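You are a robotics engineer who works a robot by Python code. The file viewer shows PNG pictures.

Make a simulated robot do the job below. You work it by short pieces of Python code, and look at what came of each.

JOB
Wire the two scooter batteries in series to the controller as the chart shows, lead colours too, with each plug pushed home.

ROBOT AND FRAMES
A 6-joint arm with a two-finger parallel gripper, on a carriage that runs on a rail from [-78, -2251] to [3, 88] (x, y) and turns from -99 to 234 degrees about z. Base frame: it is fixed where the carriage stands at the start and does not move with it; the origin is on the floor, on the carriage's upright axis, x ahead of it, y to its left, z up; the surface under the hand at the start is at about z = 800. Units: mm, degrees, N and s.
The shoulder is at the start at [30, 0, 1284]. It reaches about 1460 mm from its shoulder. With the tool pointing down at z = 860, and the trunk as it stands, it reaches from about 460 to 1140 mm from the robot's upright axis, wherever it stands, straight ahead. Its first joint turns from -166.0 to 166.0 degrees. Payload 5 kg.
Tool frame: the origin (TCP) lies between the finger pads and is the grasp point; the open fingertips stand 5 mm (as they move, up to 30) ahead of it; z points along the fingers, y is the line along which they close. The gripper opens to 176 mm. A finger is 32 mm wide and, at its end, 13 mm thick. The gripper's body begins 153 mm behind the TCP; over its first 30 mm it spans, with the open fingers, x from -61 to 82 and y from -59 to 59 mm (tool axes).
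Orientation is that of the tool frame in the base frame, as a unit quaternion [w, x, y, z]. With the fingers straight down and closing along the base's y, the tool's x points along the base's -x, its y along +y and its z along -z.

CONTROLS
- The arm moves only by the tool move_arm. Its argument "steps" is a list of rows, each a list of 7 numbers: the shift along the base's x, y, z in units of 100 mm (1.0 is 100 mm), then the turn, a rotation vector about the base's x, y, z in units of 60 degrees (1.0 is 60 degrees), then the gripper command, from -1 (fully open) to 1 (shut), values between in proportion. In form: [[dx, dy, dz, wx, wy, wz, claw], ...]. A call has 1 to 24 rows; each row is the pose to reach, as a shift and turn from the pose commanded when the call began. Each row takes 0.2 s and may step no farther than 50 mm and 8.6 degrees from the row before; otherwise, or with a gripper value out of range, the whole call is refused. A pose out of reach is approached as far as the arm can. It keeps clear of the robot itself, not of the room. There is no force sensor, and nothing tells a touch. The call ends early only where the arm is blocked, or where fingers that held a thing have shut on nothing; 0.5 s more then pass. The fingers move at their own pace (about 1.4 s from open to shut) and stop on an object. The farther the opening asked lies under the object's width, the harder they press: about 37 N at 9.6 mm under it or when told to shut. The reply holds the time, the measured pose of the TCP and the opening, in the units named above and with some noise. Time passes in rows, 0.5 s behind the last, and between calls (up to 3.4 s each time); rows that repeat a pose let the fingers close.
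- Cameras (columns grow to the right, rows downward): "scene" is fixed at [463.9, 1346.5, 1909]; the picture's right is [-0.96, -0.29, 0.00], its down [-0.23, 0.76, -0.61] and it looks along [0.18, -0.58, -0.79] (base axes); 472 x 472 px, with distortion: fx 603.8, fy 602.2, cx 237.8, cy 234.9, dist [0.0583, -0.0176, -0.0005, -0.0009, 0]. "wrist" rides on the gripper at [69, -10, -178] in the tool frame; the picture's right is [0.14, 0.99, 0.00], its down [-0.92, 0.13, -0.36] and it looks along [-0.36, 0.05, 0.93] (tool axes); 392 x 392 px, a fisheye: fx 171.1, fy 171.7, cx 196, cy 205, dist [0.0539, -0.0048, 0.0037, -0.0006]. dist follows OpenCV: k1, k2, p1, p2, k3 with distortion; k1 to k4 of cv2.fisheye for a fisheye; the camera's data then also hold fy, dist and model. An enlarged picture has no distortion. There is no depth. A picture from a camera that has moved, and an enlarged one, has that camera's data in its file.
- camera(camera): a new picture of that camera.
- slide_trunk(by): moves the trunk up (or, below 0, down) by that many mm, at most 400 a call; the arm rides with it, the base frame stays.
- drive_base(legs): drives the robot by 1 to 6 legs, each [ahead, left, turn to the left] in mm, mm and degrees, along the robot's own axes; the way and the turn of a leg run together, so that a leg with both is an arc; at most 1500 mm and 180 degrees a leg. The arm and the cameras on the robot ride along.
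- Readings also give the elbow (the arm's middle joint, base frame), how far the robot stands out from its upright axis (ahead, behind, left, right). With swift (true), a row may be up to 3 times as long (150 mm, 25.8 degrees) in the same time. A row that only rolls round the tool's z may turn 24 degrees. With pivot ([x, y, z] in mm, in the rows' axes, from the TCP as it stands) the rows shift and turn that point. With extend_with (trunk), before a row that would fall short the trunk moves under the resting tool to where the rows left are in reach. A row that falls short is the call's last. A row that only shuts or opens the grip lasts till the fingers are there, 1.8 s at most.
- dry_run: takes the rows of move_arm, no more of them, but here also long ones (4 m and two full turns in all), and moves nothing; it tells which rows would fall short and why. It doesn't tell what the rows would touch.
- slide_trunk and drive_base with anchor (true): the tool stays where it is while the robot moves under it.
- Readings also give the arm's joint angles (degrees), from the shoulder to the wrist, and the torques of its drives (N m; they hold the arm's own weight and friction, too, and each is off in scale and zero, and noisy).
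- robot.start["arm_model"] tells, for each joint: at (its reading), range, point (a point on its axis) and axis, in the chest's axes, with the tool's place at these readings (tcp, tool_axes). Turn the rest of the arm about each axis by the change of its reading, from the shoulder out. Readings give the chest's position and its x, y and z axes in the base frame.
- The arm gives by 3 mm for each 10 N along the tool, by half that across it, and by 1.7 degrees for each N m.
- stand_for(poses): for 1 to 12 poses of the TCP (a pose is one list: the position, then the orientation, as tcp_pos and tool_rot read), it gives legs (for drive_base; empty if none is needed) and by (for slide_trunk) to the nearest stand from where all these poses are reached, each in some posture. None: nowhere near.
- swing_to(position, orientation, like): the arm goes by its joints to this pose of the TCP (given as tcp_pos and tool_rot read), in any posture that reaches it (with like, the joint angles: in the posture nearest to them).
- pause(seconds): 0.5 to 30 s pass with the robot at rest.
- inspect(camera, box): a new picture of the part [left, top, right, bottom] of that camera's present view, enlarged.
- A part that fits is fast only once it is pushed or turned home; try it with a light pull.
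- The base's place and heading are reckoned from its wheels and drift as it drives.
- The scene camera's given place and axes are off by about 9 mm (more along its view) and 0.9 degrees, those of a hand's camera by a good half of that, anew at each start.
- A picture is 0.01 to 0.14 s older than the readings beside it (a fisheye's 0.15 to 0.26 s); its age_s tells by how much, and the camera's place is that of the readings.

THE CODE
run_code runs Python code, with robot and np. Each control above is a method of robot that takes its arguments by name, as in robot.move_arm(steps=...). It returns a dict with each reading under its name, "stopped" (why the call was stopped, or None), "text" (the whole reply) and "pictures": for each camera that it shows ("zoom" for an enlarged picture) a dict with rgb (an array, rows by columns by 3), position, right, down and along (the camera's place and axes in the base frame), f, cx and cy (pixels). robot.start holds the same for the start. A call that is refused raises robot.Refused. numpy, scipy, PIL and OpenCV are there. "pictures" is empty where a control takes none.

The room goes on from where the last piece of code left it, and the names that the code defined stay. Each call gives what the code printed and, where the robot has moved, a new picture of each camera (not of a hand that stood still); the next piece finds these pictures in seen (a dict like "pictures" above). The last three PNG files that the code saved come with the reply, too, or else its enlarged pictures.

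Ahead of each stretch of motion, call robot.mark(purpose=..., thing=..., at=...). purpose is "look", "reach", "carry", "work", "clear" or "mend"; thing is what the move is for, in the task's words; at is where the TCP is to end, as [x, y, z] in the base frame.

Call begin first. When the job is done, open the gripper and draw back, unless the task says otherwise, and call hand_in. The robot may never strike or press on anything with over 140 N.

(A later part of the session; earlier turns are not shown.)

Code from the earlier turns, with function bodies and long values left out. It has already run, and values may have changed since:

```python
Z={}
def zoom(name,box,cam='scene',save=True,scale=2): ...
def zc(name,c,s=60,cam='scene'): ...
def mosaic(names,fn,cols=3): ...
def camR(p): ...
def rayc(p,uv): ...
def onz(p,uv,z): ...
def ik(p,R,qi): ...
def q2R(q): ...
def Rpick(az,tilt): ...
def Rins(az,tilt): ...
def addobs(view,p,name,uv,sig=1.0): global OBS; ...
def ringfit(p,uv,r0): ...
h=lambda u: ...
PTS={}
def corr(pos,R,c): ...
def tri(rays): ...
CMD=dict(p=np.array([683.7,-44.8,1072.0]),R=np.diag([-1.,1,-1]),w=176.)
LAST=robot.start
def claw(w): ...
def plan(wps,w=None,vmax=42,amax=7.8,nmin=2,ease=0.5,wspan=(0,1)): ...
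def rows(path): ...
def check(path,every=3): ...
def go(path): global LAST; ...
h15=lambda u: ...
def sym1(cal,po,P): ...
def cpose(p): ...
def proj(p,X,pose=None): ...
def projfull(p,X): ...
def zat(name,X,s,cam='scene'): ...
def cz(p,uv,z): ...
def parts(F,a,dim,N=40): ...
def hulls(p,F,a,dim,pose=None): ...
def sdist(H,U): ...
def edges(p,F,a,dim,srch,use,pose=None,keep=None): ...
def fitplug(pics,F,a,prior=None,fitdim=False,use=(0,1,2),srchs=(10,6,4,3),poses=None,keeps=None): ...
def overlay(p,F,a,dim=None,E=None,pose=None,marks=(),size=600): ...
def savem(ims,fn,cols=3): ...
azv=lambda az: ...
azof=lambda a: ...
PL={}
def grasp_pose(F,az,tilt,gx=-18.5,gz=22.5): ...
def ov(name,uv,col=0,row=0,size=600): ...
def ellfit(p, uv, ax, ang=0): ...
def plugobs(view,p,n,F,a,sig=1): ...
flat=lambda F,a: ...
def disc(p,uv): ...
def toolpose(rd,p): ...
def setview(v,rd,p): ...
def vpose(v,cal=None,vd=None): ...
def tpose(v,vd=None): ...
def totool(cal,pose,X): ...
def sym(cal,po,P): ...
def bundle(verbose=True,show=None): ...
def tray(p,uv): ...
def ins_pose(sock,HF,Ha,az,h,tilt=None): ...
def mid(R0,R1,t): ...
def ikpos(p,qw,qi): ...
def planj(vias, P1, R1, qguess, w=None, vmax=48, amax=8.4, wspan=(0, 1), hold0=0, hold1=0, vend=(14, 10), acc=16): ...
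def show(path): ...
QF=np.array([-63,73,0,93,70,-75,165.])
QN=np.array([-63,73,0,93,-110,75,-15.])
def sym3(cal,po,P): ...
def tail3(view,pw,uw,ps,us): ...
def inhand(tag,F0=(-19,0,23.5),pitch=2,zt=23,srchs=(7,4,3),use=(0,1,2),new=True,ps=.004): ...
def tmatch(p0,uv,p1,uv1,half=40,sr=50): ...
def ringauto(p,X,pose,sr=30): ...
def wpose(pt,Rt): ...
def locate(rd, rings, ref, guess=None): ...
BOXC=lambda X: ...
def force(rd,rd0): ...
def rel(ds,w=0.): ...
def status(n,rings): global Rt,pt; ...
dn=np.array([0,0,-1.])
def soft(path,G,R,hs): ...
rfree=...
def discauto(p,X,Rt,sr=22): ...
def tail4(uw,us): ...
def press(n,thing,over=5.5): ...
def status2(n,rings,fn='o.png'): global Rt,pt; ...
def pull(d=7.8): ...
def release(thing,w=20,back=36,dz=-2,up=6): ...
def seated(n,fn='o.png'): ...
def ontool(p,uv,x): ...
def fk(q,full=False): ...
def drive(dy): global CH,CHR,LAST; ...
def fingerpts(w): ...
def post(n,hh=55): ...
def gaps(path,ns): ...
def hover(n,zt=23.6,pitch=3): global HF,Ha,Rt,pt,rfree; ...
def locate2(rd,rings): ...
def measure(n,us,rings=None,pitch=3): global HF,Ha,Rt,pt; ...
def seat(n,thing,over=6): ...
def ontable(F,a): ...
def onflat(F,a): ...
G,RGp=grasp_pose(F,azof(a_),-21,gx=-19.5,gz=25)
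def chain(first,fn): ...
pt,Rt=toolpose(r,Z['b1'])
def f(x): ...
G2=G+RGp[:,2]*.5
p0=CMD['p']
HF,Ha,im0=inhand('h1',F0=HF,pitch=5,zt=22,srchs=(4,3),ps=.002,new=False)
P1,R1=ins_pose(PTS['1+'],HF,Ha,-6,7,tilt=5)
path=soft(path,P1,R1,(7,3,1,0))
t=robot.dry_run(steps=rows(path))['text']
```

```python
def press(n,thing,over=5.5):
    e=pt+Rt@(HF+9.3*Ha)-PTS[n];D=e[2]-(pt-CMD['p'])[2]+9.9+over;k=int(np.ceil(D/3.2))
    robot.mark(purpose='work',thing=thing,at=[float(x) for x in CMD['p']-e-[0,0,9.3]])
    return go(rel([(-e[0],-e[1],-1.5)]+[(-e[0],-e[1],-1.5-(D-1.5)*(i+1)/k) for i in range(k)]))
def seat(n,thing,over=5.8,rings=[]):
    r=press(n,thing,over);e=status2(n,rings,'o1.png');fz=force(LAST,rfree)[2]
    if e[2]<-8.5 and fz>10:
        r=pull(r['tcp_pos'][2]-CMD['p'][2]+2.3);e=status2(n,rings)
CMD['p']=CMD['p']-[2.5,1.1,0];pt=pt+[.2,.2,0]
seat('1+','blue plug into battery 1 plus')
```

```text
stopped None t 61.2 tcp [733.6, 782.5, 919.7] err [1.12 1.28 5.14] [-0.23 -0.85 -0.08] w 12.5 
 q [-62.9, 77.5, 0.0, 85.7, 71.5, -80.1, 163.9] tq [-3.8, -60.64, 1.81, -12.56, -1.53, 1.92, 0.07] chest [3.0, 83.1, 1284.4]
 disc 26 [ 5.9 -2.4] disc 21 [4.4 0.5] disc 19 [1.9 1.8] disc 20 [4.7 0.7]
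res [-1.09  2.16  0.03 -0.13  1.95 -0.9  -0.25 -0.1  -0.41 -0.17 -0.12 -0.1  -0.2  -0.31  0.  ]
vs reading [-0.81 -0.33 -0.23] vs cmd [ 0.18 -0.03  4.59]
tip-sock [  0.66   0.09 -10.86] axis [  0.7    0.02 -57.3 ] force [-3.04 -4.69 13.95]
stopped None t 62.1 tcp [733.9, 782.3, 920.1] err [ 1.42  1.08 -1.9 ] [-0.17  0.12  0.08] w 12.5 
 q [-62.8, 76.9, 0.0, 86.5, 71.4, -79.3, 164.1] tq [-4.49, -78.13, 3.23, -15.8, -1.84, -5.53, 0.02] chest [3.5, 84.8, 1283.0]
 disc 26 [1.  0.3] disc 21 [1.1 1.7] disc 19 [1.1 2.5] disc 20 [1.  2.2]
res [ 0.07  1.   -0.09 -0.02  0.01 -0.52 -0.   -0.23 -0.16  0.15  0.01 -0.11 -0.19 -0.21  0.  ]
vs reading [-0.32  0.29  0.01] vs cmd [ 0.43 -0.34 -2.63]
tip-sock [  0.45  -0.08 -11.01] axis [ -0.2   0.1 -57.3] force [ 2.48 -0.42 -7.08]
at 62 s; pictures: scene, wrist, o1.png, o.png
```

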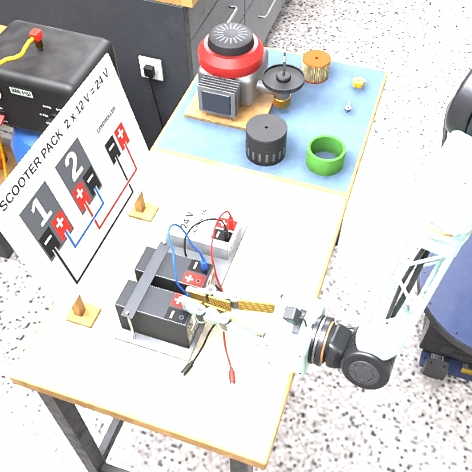

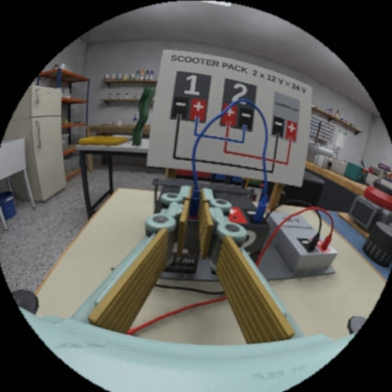

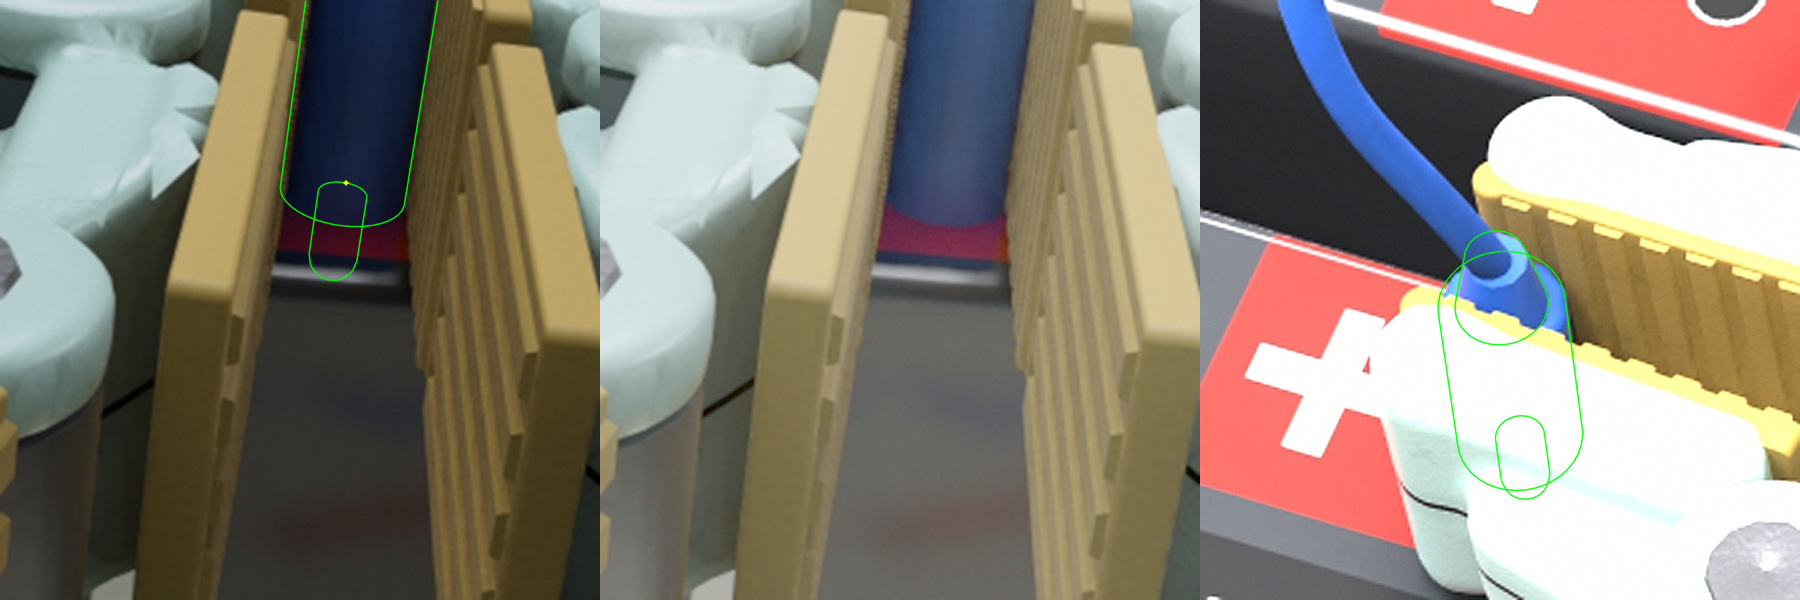

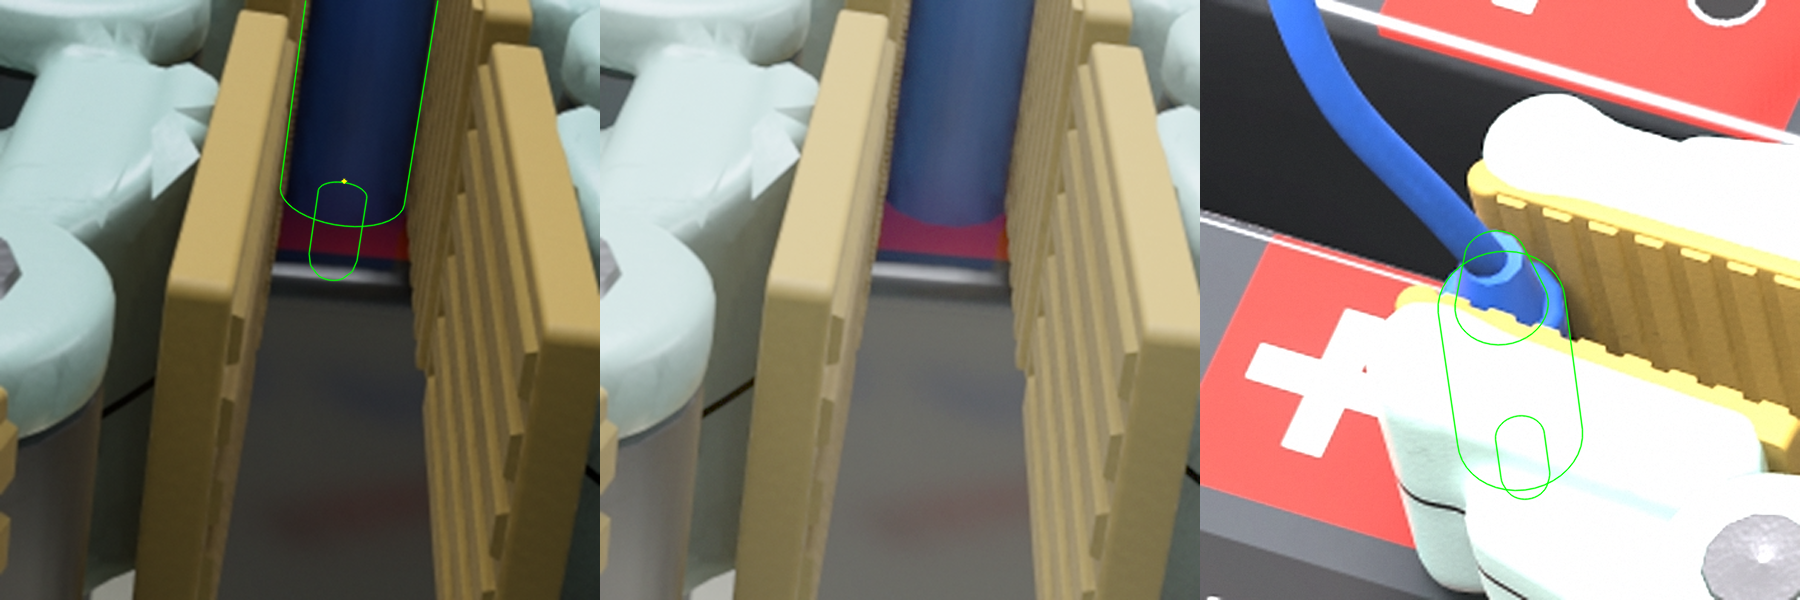

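```python
def refit(n,pr=onflat):
    F,a_=PL[n];p=zat(n+'s',F-12*a_,30);F,a_,_,E=fitplug([p],F,a_,prior=pr,use=(0,1),srchs=(12,7,4,3));PL[n]=(F,a_);print(n,F,azof(a_),np.degrees(np.arcsin(a_[2])));return overlay(p,F,a_,E=E[0])
savem([refit('rA'),refit('kA')],'o.png')
F,a_=PL['rA'];G,RGp=grasp_pose(F,azof(a_),3,gx=-19.5,gz=25.7);print(G)
QA=np.array([-52,66,0,76,3,33,-60.])
z=CMD['R'][:,2];o=np.array([0,0,-2.3]);first=rel([o],0.)+rel([o,o-z*6,o-z*18+[0,0,1]],22.)
full=chain(first,lambda:planj([(668,797,932),(646,830,915),G+[0,-2,42],G+[0,0,16]],G,RGp,QA,w=28,hold1=2,vend=(24,3),acc=14))
full=soft(full,G,RGp,(9,3,0))+[(G,RGp,0.)];show(full);print(len(full));gaps(full[3:-1],['1+','2-']);print(robot.dry_run(steps=rows(full[:24]))['text'])
```

```text
rA [637.71 870.62 805.3 ] 112.43593007516387 -0.051330286596690956
kA [736.17 880.98 805.31] 71.48149043375528 -0.03491351565336079
[645.66 851.37 829.94]
from [-64.11  76.56   0.    87.41  72.47 -79.87 164.67] to [-50.16  65.9    0.    69.53   3.87  43.23 -64.75] 1.7142334332321584e-12
[732. 781. 920.] z [ 0.99 -0.1  -0.09] x [ 0.09 -0.01  1.  ] w0 body low 872 tips low 901
[732. 781. 920.] z [ 0.99 -0.1  -0.09] x [ 0.09 -0.01  1.  ] w22 body low 872 tips low 901
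[727. 782. 920.] z [ 0.99 -0.1  -0.09] x [ 0.09 -0.01  1.  ] w22 body low 873 tips low 902
[715. 783. 922.] z [ 0.99 -0.1  -0.09] x [ 0.09 -0.01  1.  ] w22 body low 875 tips low 904
[708. 783. 925.] z [ 0.99 -0.06 -0.14] x [0.15 0.12 0.98] w22 body low 879 tips low 902
[703. 784. 927.] z [ 0.98 -0.03 -0.19] x [0.19 0.24 0.95] w22 body low 884 tips low 899
[697. 785. 928.] z [ 0.97  0.01 -0.25] x [0.23 0.36 0.9 ] w22 body low 891 tips low 897
[693. 786. 929.] z [ 0.95  0.05 -0.3 ] x [0.24 0.48 0.84] w23 body low 898 tips low 895
[688. 787. 930.] z [ 0.93  0.08 -0.36] x [0.24 0.59 0.77] w23 body low 906 tips low 893
[685. 789. 931.] z [ 0.91  0.11 -0.41] x [0.22 0.69 0.68] w23 body low 916 tips low 892
[681. 790. 931.] z [ 0.88  0.14 -0.46] x [0.18 0.78 0.6 ] w23 body low 926 tips low 891
[677. 792. 932.] z [ 0.85  0.17 -0.5 ] x [0.13 0.86 0.5 ] w23 body low 936 tips low 890
[674. 793. 932.] z [ 0.81  0.2  -0.55] x [0.05 0.91 0.41] w23 body low 947 tips low 890
[671. 795. 932.] z [ 0.78  0.22 -0.59] x [-0.03  0.95  0.31] w24 body low 959 tips low 890
[669. 797. 932.] z [ 0.74  0.24 -0.63] x [-0.13  0.97  0.22] w24 body low 970 tips low 890
[666. 798. 932.] z [ 0.7   0.26 -0.66] x [-0.23  0.96  0.14] w24 body low 981 tips low 891
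[664. 800. 931.] z [ 0.66  0.28 -0.69] x [-0.34  0.94  0.06] w24 body low 992 tips low 891
[661. 803. 931.] z [ 0.62  0.3  -0.72] x [-0.45  0.89 -0.02] w24 body low 999 tips low 891
[659. 806. 930.] z [ 0.58  0.32 -0.75] x [-0.56  0.83 -0.08] w24 body low 999 tips low 889
[657. 809. 928.] z [ 0.54  0.33 -0.78] x [-0.66  0.74 -0.14] w25 body low 1000 tips low 887
[654. 812. 927.] z [ 0.5   0.34 -0.8 ] x [-0.74  0.64 -0.19] w25 body low 1000 tips low 886
[652. 815. 925.] z [ 0.45  0.35 -0.82] x [-0.82  0.52 -0.23] w25 body low 1001 tips low 884
[651. 818. 924.] z [ 0.41  0.35 -0.84] x [-0.88  0.4  -0.27] w25 body low 1003 tips low 883
[649. 821. 922.] z [ 0.37  0.35 -0.86] x [-0.92  0.26 -0.29] w25 body low 1004 tips low 881
[648. 824. 920.] z [ 0.33  0.35 -0.87] x [-0.94  0.12 -0.31] w25 body low 1006 tips low 880
[647. 826. 918.] z [ 0.3   0.35 -0.89] x [-0.95 -0.03 -0.32] w25 body low 1009 tips low 879
[646. 829. 916.] z [ 0.26  0.34 -0.9 ] x [-0.93 -0.17 -0.33] w26 body low 1011 tips low 878
[646. 830. 914.] z [ 0.22  0.33 -0.92] x [-0.89 -0.31 -0.33] w26 body low 1014 tips low 877
[646. 832. 912.] z [ 0.19  0.32 -0.93] x [-0.83 -0.45 -0.33] w26 body low 1017 tips low 876
[646. 834. 910.] z [ 0.16  0.31 -0.94] x [-0.76 -0.57 -0.32] w26 body low 1019 tips low 875
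[646. 836. 907.] z [ 0.13  0.29 -0.95] x [-0.67 -0.68 -0.3 ] w26 body low 1021 tips low 873
[646. 838. 904.] z [ 0.1   0.27 -0.96] x [-0.56 -0.78 -0.28] w26 body low 1023 tips low 871
[646. 840. 900.] z [ 0.08  0.24 -0.97] x [-0.44 -0.86 -0.25] w27 body low 1025 tips low 868
[646. 842. 897.] z [ 0.05  0.22 -0.97] x [-0.32 -0.92 -0.22] w27 body low 1026 tips low 865
[646. 844. 893.] z [ 0.03  0.19 -0.98] x [-0.18 -0.96 -0.19] w27 body low 1027 tips low 862
[646. 845. 888.] z [ 0.02  0.16 -0.99] x [-0.04 -0.99 -0.16] w27 body low 1025 tips low 858
[646. 847. 883.] z [ 0.    0.13 -0.99] x [ 0.1  -0.99 -0.12] w27 body low 1024 tips low 853
[646. 848. 878.] z [-0.01  0.09 -1.  ] x [ 0.24 -0.97 -0.09] w27 body low 1022 tips low 848
[646. 849. 872.] z [-0.02  0.05 -1.  ] x [ 0.37 -0.93 -0.05] w28 body low 1021 tips low 843
[646. 851. 850.] z [-0.02  0.05 -1.  ] x [ 0.38 -0.92 -0.05] w28 body low 999 tips low 822
[646. 851. 839.] z [-0.02  0.05 -1.  ] x [ 0.38 -0.92 -0.05] w28 body low 987 tips low 810
[646. 851. 833.] z [-0.02  0.05 -1.  ] x [ 0.38 -0.92 -0.05] w28 body low 981 tips low 804
[646. 851. 830.] z [-0.02  0.05 -1.  ] x [ 0.38 -0.92 -0.05] w28 body low 978 tips low 801
[646. 851. 830.] z [-0.02  0.05 -1.  ] x [ 0.38 -0.92 -0.05] w0 body low 978 tips low 801
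44
gap to plugs [ 9. 12. 16. 19. 21. 24. 28. 32. 36. 38. 40. 42. 45. 49. 54. 60. 68. 75. 80. 82. 83. 83. 83. 81. 78. 75. 73. 73. 73. 75. 74. 72. 72. 75. 79. 86. 87.
 86. 86. 86.] 
gap to boxes [ 4.  2.  9. 15. 21. 25. 29. 32. 34. 36. 38. 40. 41. 42. 43. 45. 46. 49. 52. 57. 61. 63. 62. 61. 59. 57. 55. 53. 51. 50. 50. 51. 49. 47. 46. 48. 48.
 47. 47. 47.]
every row is in reach
at 62 s; pictures: scene, wrist, o.png
```

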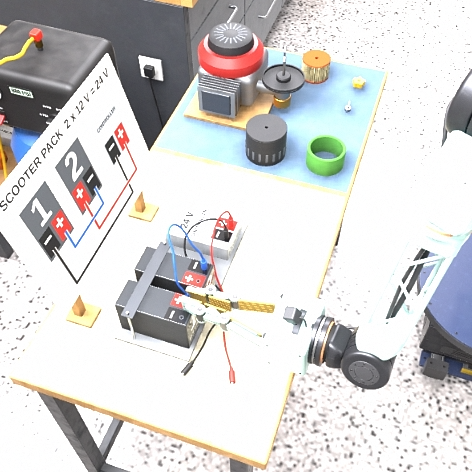

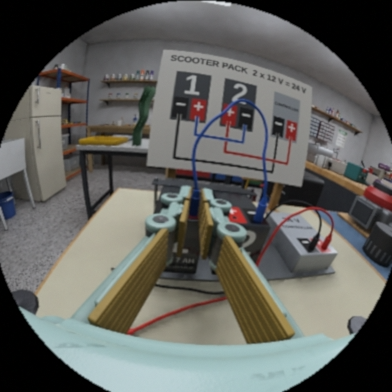

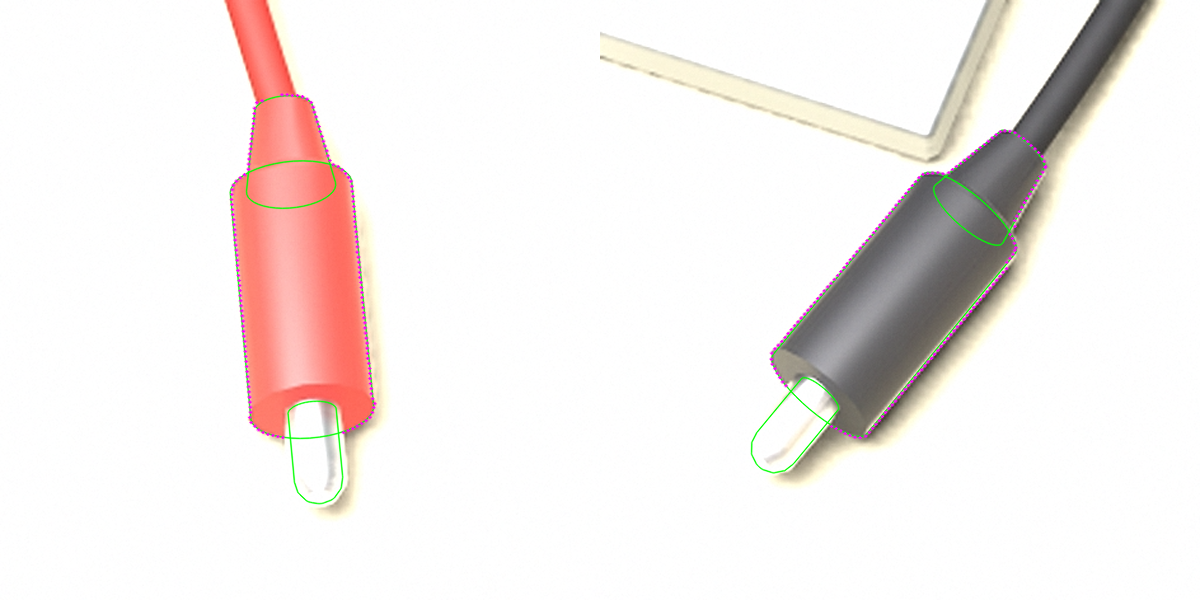

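```python
first=rel([o],0.)+rel([o,o-z*8,o-z*24+[0,0,2],o-z*40+[0,0,6]],22.)
full=chain(first,lambda:planj([(662,800,934),(646,830,915),G+[0,-2,42],G+[0,0,16]],G,RGp,QA,w=28,hold1=2,vend=(24,3),acc=14))
full=soft(full,G,RGp,(9,3,0))+[(G,RGp,0.)];print(len(full));g=gaps(full[4:-1],['1+','2-']);k=len(full)-24;t=robot.dry_run(steps=rows(full[:k]))['text'];print(k,t)
if t.startswith('every row') and g[1]>9:
    robot.mark(purpose='clear',thing='blue lead plug',at=[float(x) for x in full[k-1][0]])
    r=go(full[:k]);seated('1+');print(robot.dry_run(steps=rows(full[k:]))['text'])
```

```text
from [-65.58  75.75   0.    88.93  73.78 -80.45 165.25] to [-50.16  65.9    0.    69.53   3.87  43.23 -64.75] 1.7142334332321584e-12
45
gap to plugs [29. 32. 35. 37. 39. 42. 45. 48. 51. 52. 53. 54. 57. 62. 67. 72. 79. 85. 88. 89. 88. 87. 85. 82. 79. 76. 74. 74. 74. 75. 74. 72. 72. 75. 80. 86. 87.
 86. 86. 86.] 
gap to boxes [17. 23. 29. 35. 39. 42. 44. 46. 47. 48. 48. 49. 49. 49. 49. 50. 51. 54. 57. 61. 65. 65. 63. 61. 59. 57. 55. 53. 51. 49. 49. 50. 49. 46. 46. 48. 48.
 47. 47. 47.]
21 every row is in reach
stopped None t 66.9 tcp [649.5, 818.3, 926.0] err [-0.27  0.24  0.51] [-0.36 -0.2   0.2 ] w 24.7 
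 q [-54.7, 55.8, 0.0, 104.7, 41.2, -22.3, 56.2] tq [-2.72, -65.65, 2.52, -15.0, -0.06, -2.19, 0.06] chest [3.2, 84.5, 1283.1]
every row is in reach
at 67 s; pictures: scene, wrist, o.png
```

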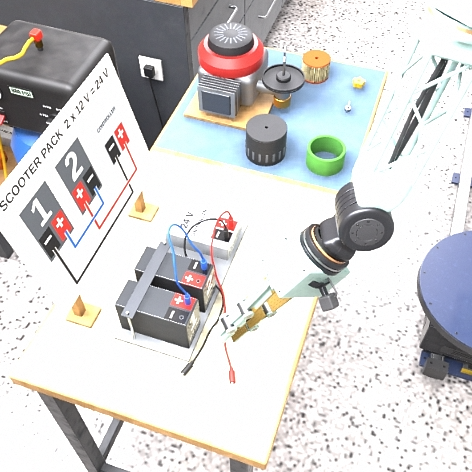

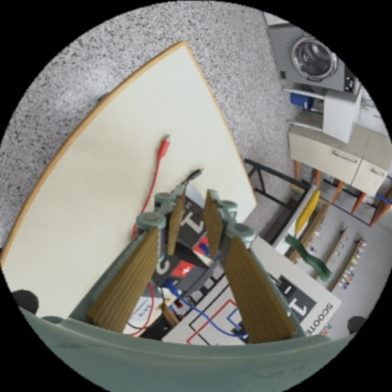

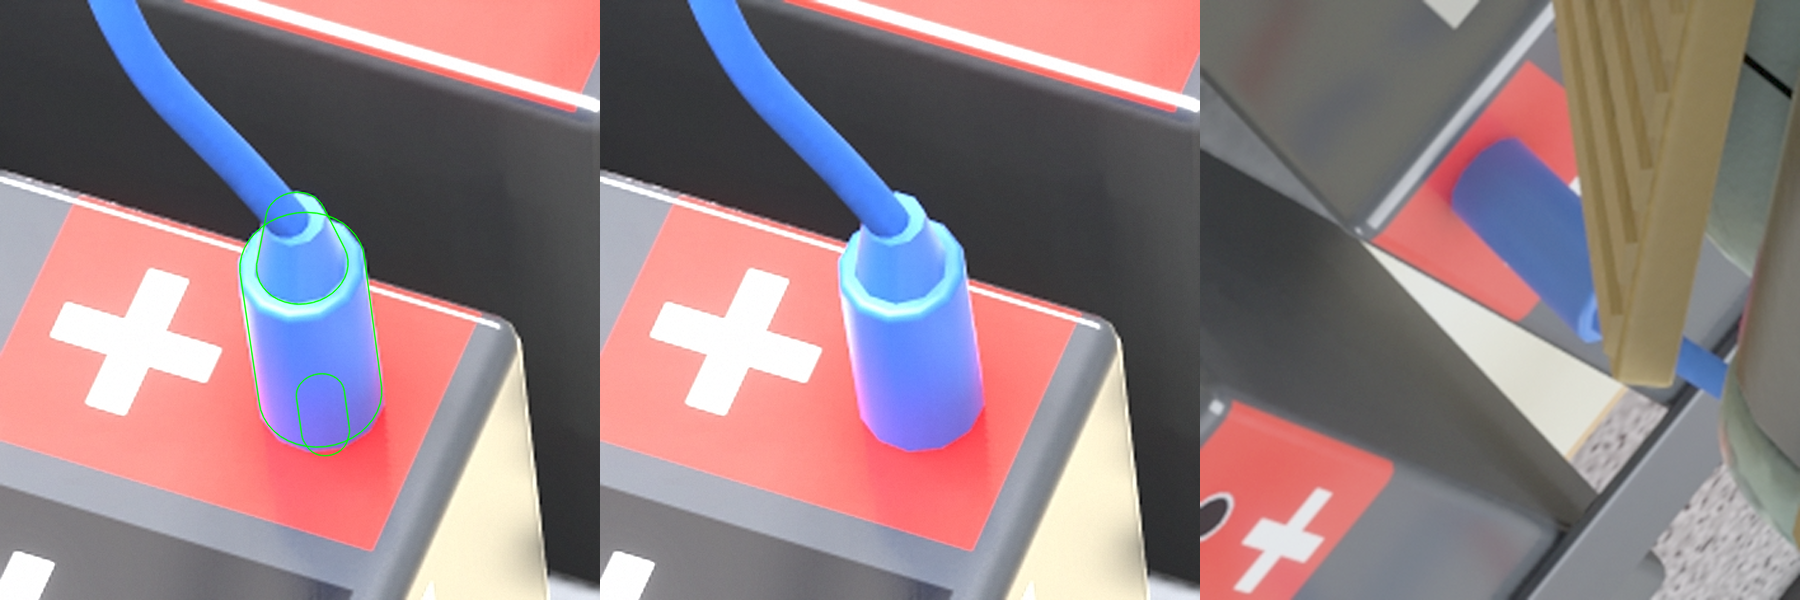

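```python
robot.mark(purpose='reach',thing='red lead plug',at=[float(x) for x in G])
r=go(full[k:])
HF,Ha,im0=inhand('h1',F0=(-19.5,0,25),pitch=3,zt=23.3,srchs=(14,7,4,3),ps=.002)
zat('t',F,30)
savem([im0,overlay(Z['h1'],None,dn),overlay(Z['t'],F,a_)],'o.png')
P1,R1=ins_pose(PTS['2+'],HF,Ha,-6,7,tilt=3);p0=CMD['p'];print(ik(P1-[0,0,22],R1,QN)[0])
path=planj([p0+[0,-3,24],(645,805,912),(672,742,950),P1+[-4,0,13]],P1,R1,QN,hold0=1,hold1=1,vend=(14,3),acc=14)
path=soft(path,P1,R1,(7,3,1,0));show(path);t=robot.dry_run(steps=rows(path))['text'];print(t);g=gaps(path,['2-','1+'])
```

```text
stopped None t 72.4 tcp [645.8, 850.6, 830.5] err [ 0.14 -0.77  0.56] [-0.17 -0.13 -0.01] w 12.4 
 q [-50.2, 68.7, 0.0, 68.6, 3.7, 41.4, -64.6] tq [-1.61, -76.04, 1.85, -21.24, -0.11, -0.15, 0.0] chest [3.1, 84.5, 1283.1]
in hand [-22.36   0.33  24.95] [-1.    0.    0.05] pitch 3.0 tip [-31.65   0.33  25.43] tail [ 9.6   0.32 23.3 ]
[ -61.31   76.69    0.     92.83 -111.51   83.08   -9.77]
from [-50.12  67.03   0.    69.35   3.94  42.29 -64.88] to [ -61.57   73.67    0.     95.27 -111.19   82.91  -10.33] 3.7235531740025996e-13
[646. 850. 843.] z [-0.02  0.05 -1.  ] x [ 0.38 -0.92 -0.05] w0 body low 991 tips low 814
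[646. 844. 865.] z [ 0.01  0.   -1.  ] x [ 0.42 -0.91  0.01] w0 body low 1017 tips low 837
[645. 834. 883.] z [ 0.09 -0.1  -0.99] x [ 0.47 -0.87  0.13] w0 body low 1025 tips low 852
[645. 822. 895.] z [ 0.17 -0.19 -0.97] x [ 0.51 -0.82  0.25] w0 body low 1026 tips low 863
[645. 812. 906.] z [ 0.26 -0.27 -0.93] x [ 0.53 -0.76  0.37] w0 body low 1022 tips low 872
[645. 803. 914.] z [ 0.36 -0.33 -0.87] x [ 0.54 -0.69  0.48] w0 body low 1014 tips low 880
[646. 793. 921.] z [ 0.45 -0.39 -0.81] x [ 0.52 -0.62  0.59] w0 body low 1004 tips low 887
[649. 783. 929.] z [ 0.54 -0.42 -0.72] x [ 0.5  -0.53  0.69] w0 body low 993 tips low 895
[653. 772. 935.] z [ 0.63 -0.44 -0.63] x [ 0.46 -0.44  0.77] w0 body low 981 tips low 903
[658. 761. 941.] z [ 0.72 -0.45 -0.53] x [ 0.41 -0.35  0.84] w0 body low 968 tips low 911
[663. 751. 946.] z [ 0.79 -0.43 -0.43] x [ 0.35 -0.25  0.9 ] w0 body low 955 tips low 918
[670. 744. 950.] z [ 0.86 -0.38 -0.33] x [ 0.29 -0.16  0.94] w0 body low 941 tips low 924
[680. 738. 951.] z [ 0.92 -0.32 -0.23] x [ 0.22 -0.09  0.97] w0 body low 927 tips low 928
[701. 732. 952.] z [ 0.96 -0.23 -0.14] x [ 0.14 -0.03  0.99] w0 body low 913 tips low 932
[721. 728. 953.] z [ 0.99 -0.14 -0.07] x [ 0.07 -0.01  1.  ] w0 body low 903 tips low 935
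[730. 727. 947.] z [ 0.99 -0.1  -0.05] x [ 0.05 -0.01  1.  ] w0 body low 894 tips low 929
[730. 727. 943.] z [ 0.99 -0.1  -0.05] x [ 0.05 -0.01  1.  ] w0 body low 890 tips low 925
[730. 727. 941.] z [ 0.99 -0.1  -0.05] x [ 0.05 -0.01  1.  ] w0 body low 888 tips low 923
[730. 727. 940.] z [ 0.99 -0.1  -0.05] x [ 0.05 -0.01  1.  ] w0 body low 887 tips low 922
every row is in reach
gap to plugs [88. 92. 89. 84. 79. 73. 69. 64. 60. 57. 55. 52. 46. 26. 10.  9.  9.  9.  9.] 
gap to boxes [53. 54. 55. 58. 58. 58. 55. 54. 55. 54. 50. 46. 39. 23. 19. 14. 10.  8.  7.]
at 72 s; pictures: scene, wrist, o.png
```

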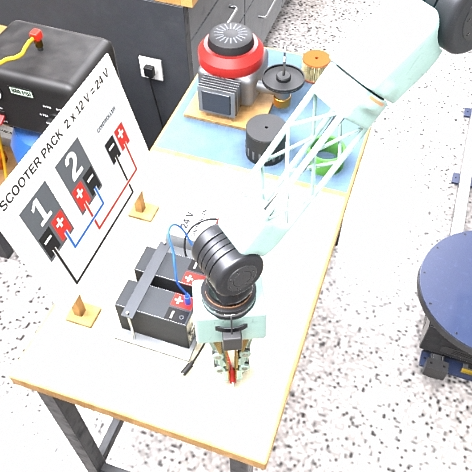

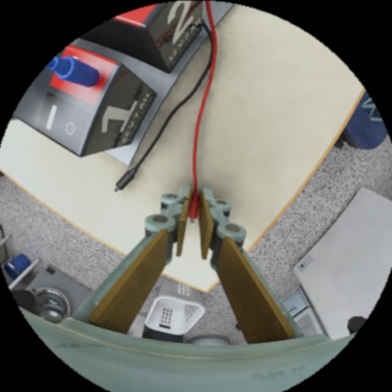

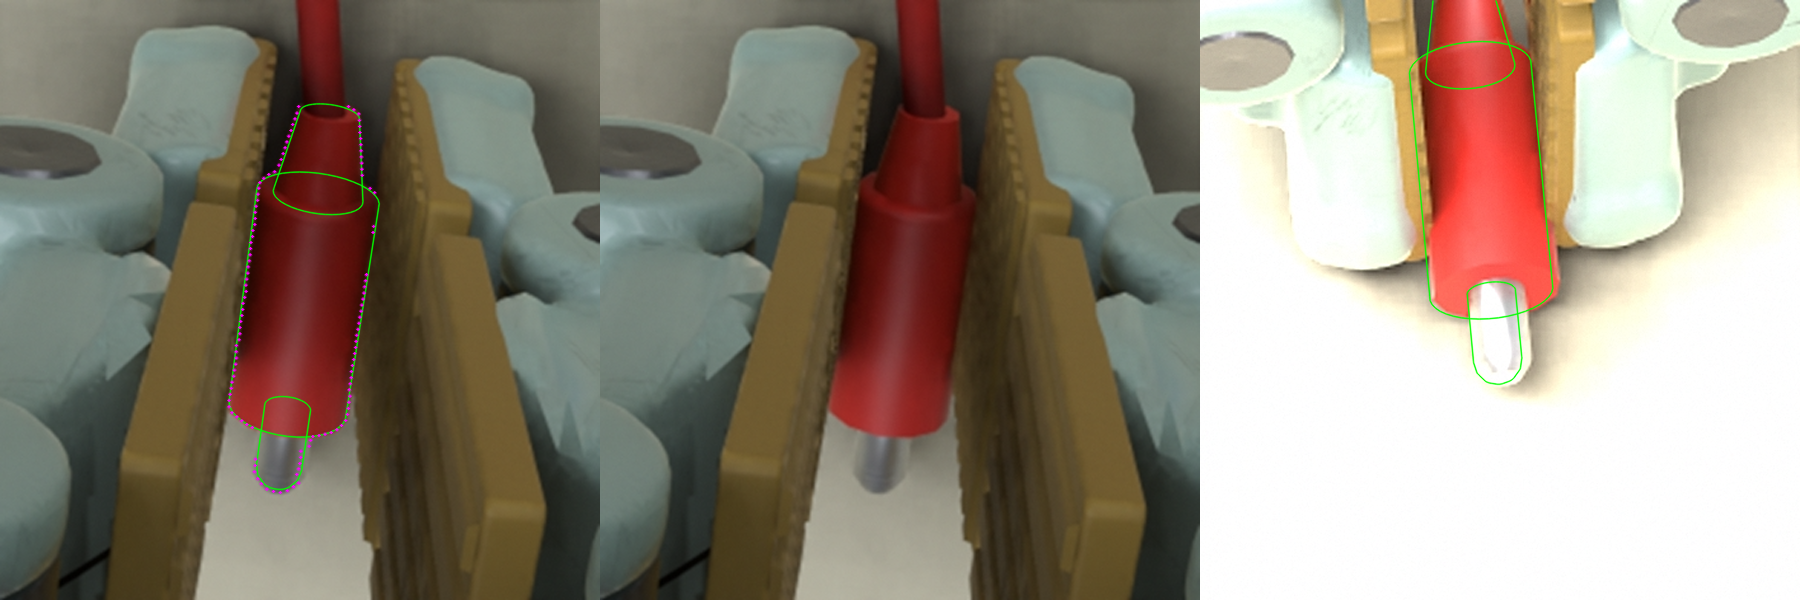

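```python
robot.mark(purpose='carry',thing='red lead plug to battery 2 plus',at=[float(x) for x in P1])
r=go(path);hover('2+',zt=23.3,pitch=3)
```

```text
stopped None t 76.6 tcp [732.7, 727.8, 941.7] err [2.25 0.67 1.93] [ 0.08 -0.08 -0.08] w 12.4 
 q [-61.2, 74.8, 0.0, 94.2, -111.5, 82.9, -10.2] tq [-0.47, -70.47, 2.92, -11.6, -1.11, 3.39, 0.14] chest [3.1, 84.4, 1283.1]
in hand [-22.42   0.25  24.92] [-1.    0.    0.05] pitch 2.9 tip [-31.71   0.26  25.39] tail [ 9.54  0.19 23.29]
at 77 s; pictures: scene, wrist, o.png
```

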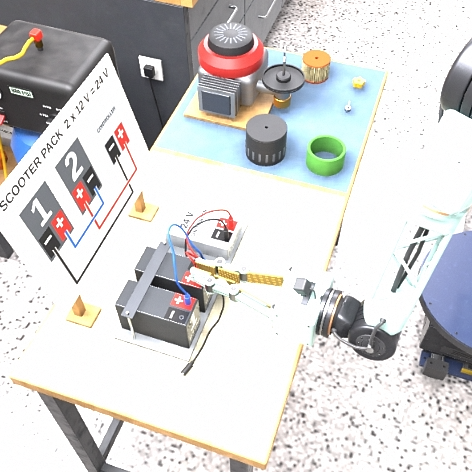

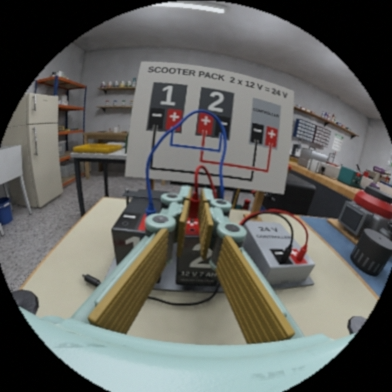

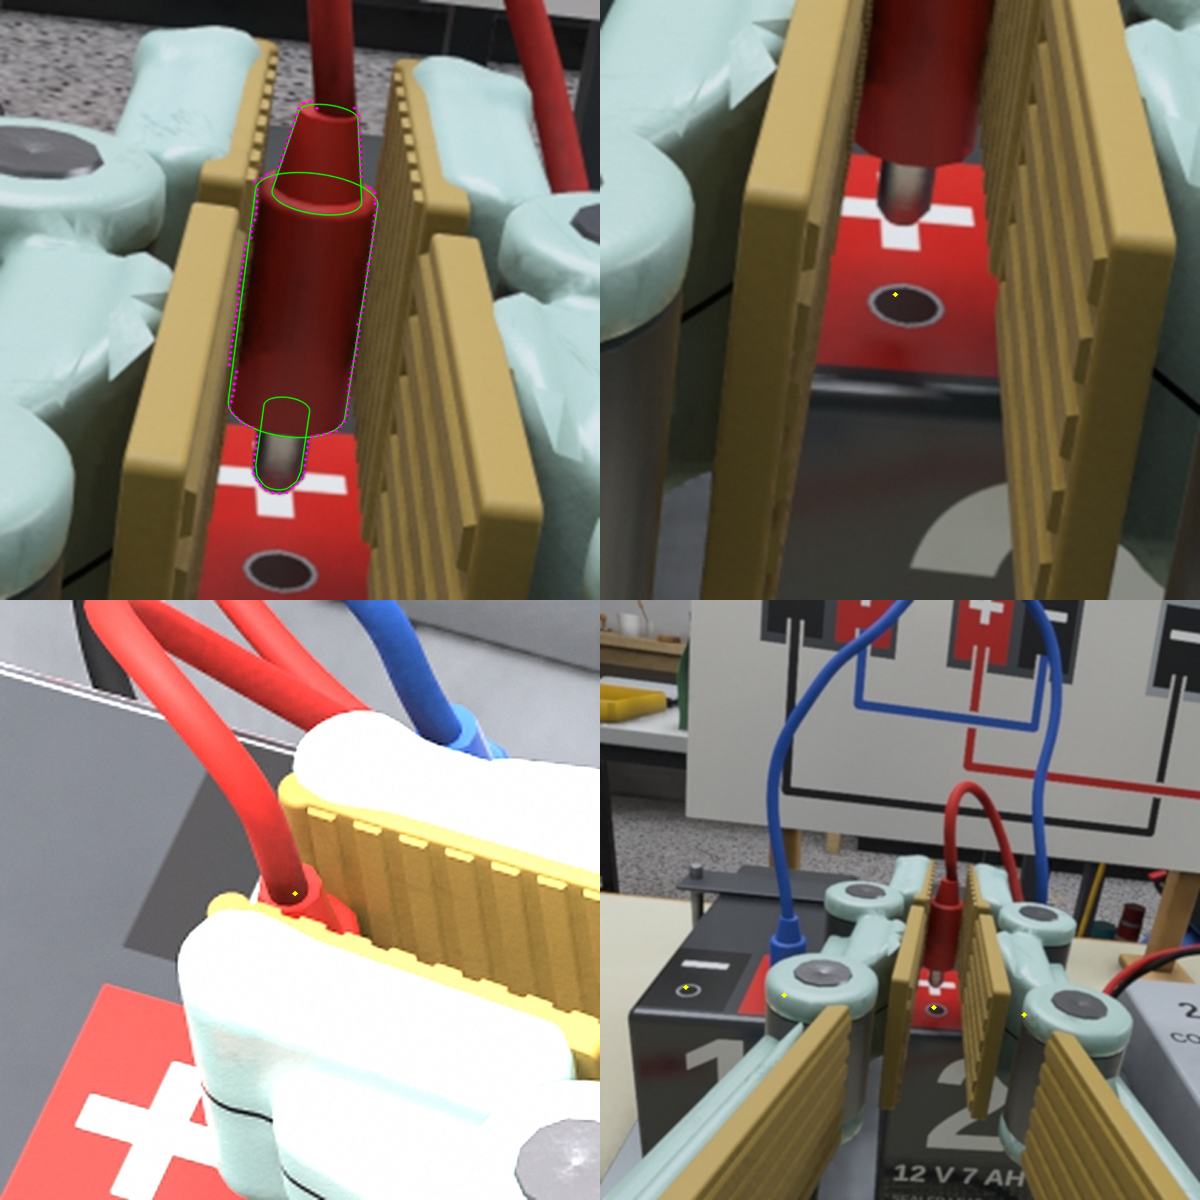

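```python
zoom('n1',[165,200,245,280]);zc('n2',(232,232),90,'wrist');savem([overlay(Z['n2'],None,dn,size=900)],'n2.png')
e=measure('2+',(292,894),rings=['2+','1-'],pitch=3)
```

```text
2+ score 49 [7. 7.]
1- score 79 [6.5 7.6]
 disc 27 [ 1.7 -1. ] disc 24 [0.9 0.7] disc 21 [-0.6  2. ] disc 21 [1.4 1.3]
res [-1.66  0.09  0.87 -0.28 -0.74  1.3  -0.38  0.02  1.26 -0.65 -0.53 -0.07 -0.25  0.51  0.7   0.48 -0.56 -0.34  0.04]
vs reading [-0.5   1.03  1.4 ] vs cmd [1.18 1.25 2.3 ]
miss 0.03
tail [ 9.42  0.18 23.64]
in hand [-22.54   0.22  25.2 ] [-1.    0.    0.05] pitch 2.8 tip [-31.83   0.22  25.66] tail [ 9.42  0.21 23.63]
tip-sock [1.47 1.35 9.15] axis [ -0.05   0.15 -57.3 ]
at 77 s; pictures: n1.png, n2.png, m.png
```

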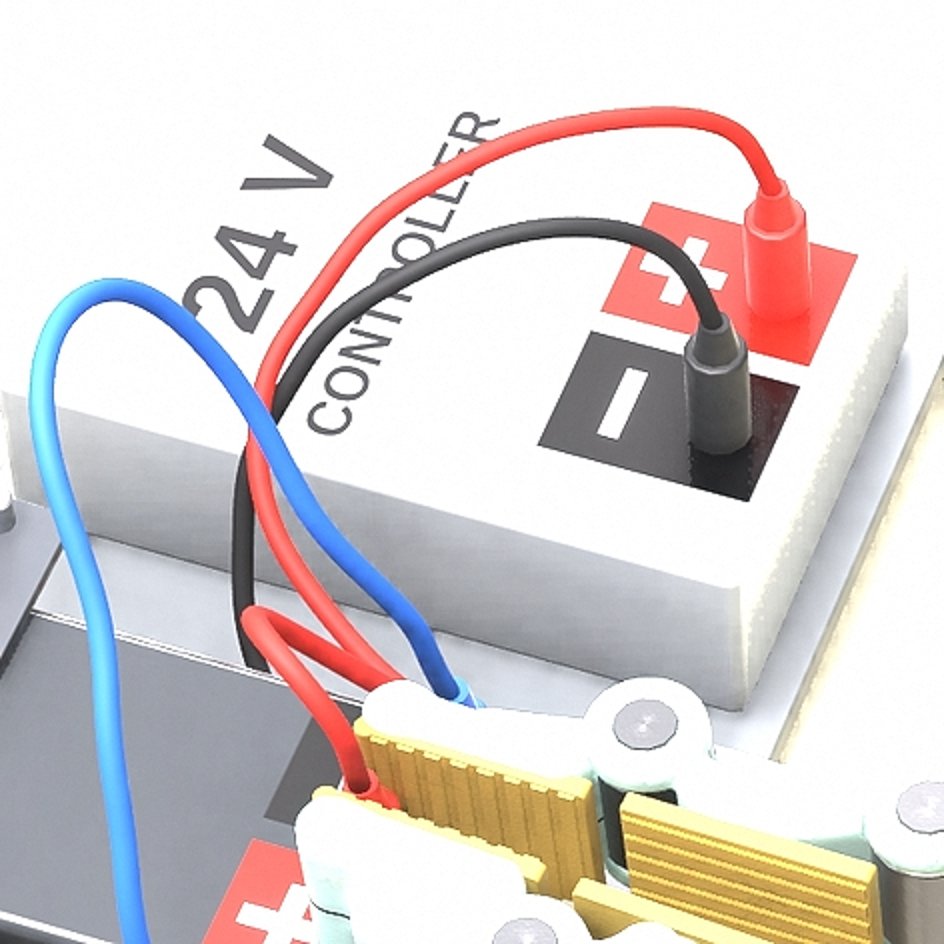

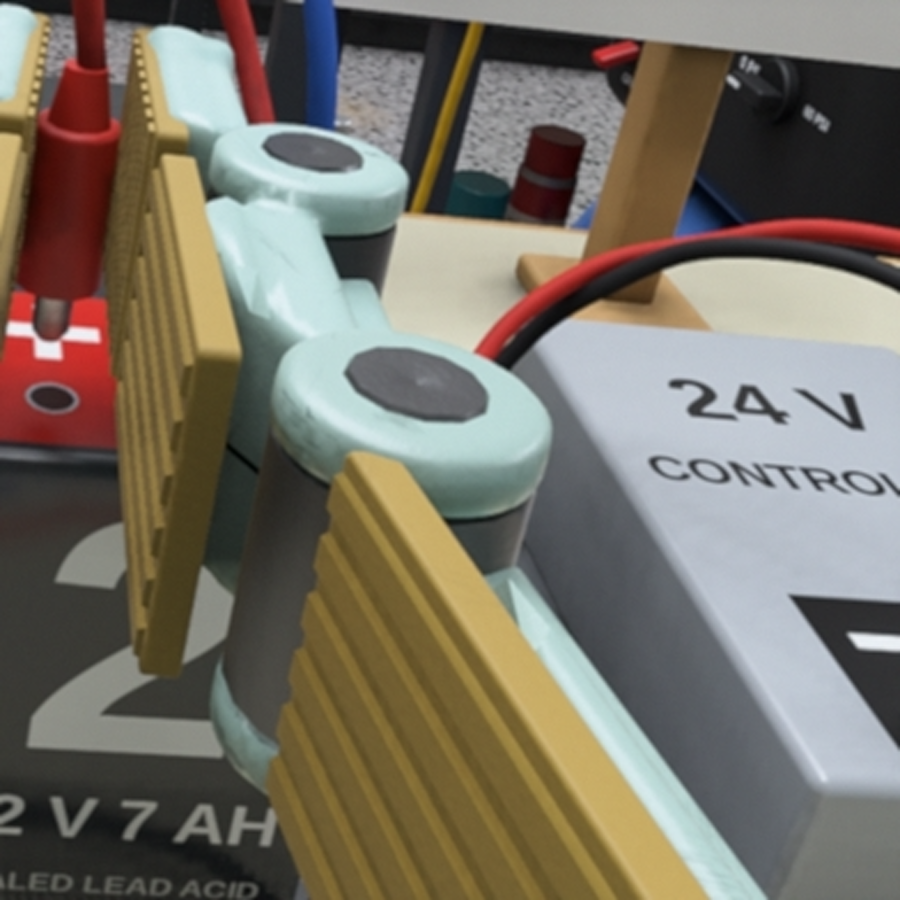

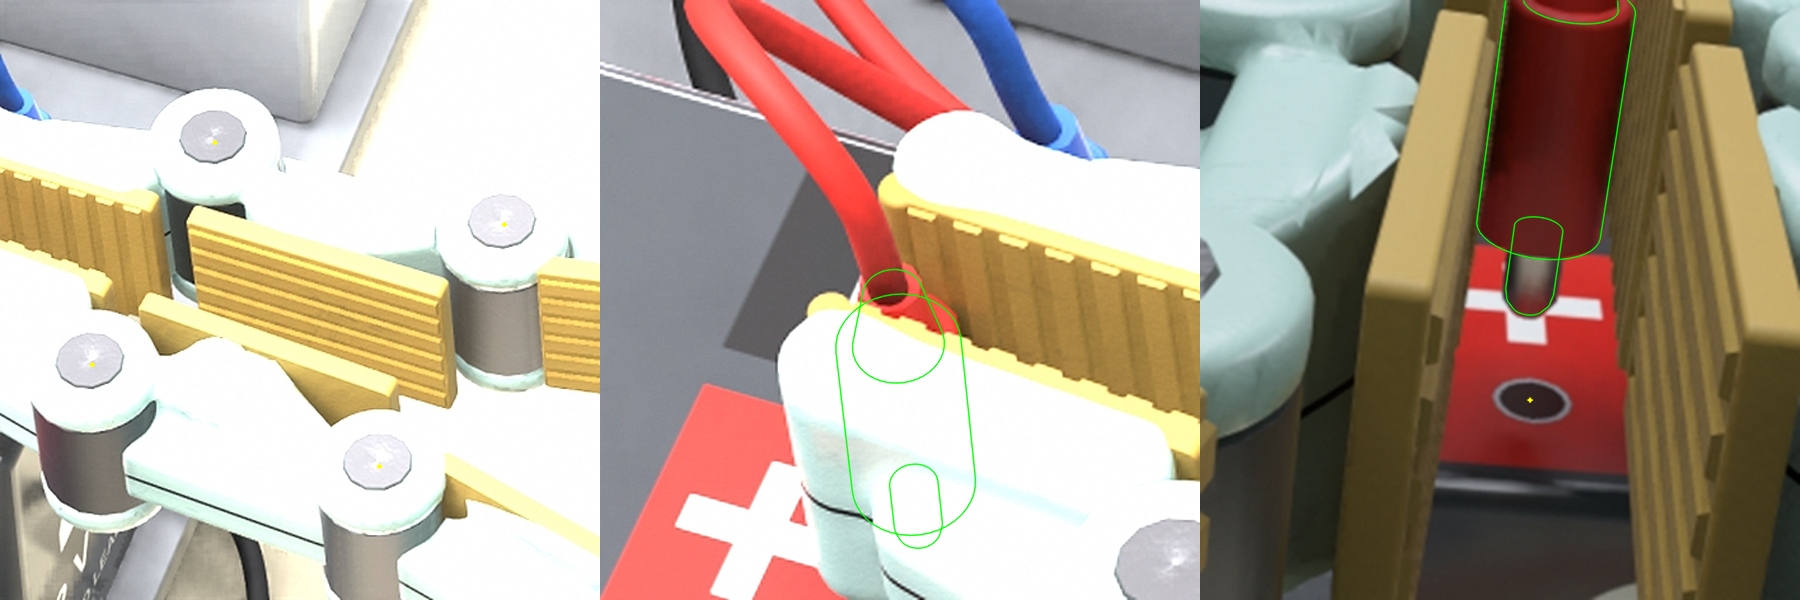

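```python
def seat(n,thing,over=5.8,rings=[]):
    r=press(n,thing,over);e=status2(n,rings,'o1.png');fz=force(LAST,rfree)[2]
    if e[2]<-8.5 and fz>11:
        r=pull((r['tcp_pos'][2]-CMD['p'][2]+fz/2.6)/2+2.1);e=status2(n,rings)
pt=pt-[.2,0,0]
seat('2+','red plug into battery 2 plus',7,['1-'])
```

```text
stopped None t 78.6 tcp [731.3, 727.5, 921.7] err [2.12 1.72 5.68] [ 0.29 -0.74  0.15] w 12.4 
 q [-61.2, 76.7, 0.0, 93.1, -111.9, 83.9, -9.1] tq [-0.15, -57.71, 2.77, -4.52, 1.39, -0.88, -0.09] chest [2.1, 84.8, 1284.3]
1- score 83 [ 4.4 12.6]
 disc 27 [4.2 0.6] disc 24 [-0.3  2.8] disc 21 [3.3 3.1] disc 21 [4.5 2.4]
res [ 0.09 -0.08 -0.61  1.11  2.75 -0.52  0.15 -0.59 -0.89  0.02 -0.43  0.19  0.1  -0.06 -0.24 -0.31  1.25]
vs reading [-0.86  0.39  0.19] vs cmd [1.   0.75 5.74]
tip-sock [  0.44  -0.31 -10.87] axis [  0.65   0.33 -57.3 ] force [ 5.43  4.77 12.38]
stopped None t 79.4 tcp [731.5, 727.6, 922.0] err [ 2.32  1.82 -1.34] [ 0.25 -0.09  0.07] w 12.4 
 q [-61.2, 76.3, 0.0, 93.4, -111.7, 83.2, -9.4] tq [0.35, -70.32, 2.45, -9.07, 0.57, 4.54, -0.04] chest [3.7, 84.0, 1283.2]
1- score 78 [1.9 5.1]
 disc 26 [ 2.7 -0.2] disc 24 [2.4 1.4] disc 21 [2.5 2.2] disc 21 [3.6 1.2]
res [ 0.06 -0.05  0.02  0.95  0.25 -0.25  0.22 -0.77 -0.63  0.03 -0.31  0.05  0.02 -0.04 -0.24 -0.1   0.59]
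vs reading [-0.61  0.09  0.03] vs cmd [ 1.03  0.78 -1.23]
tip-sock [  0.06  -0.36 -10.82] axis [ -0.07   0.23 -57.3 ] force [ 4.41  4.93 -2.78]
at 79 s; pictures: scene, wrist, o1.png, o.png
```

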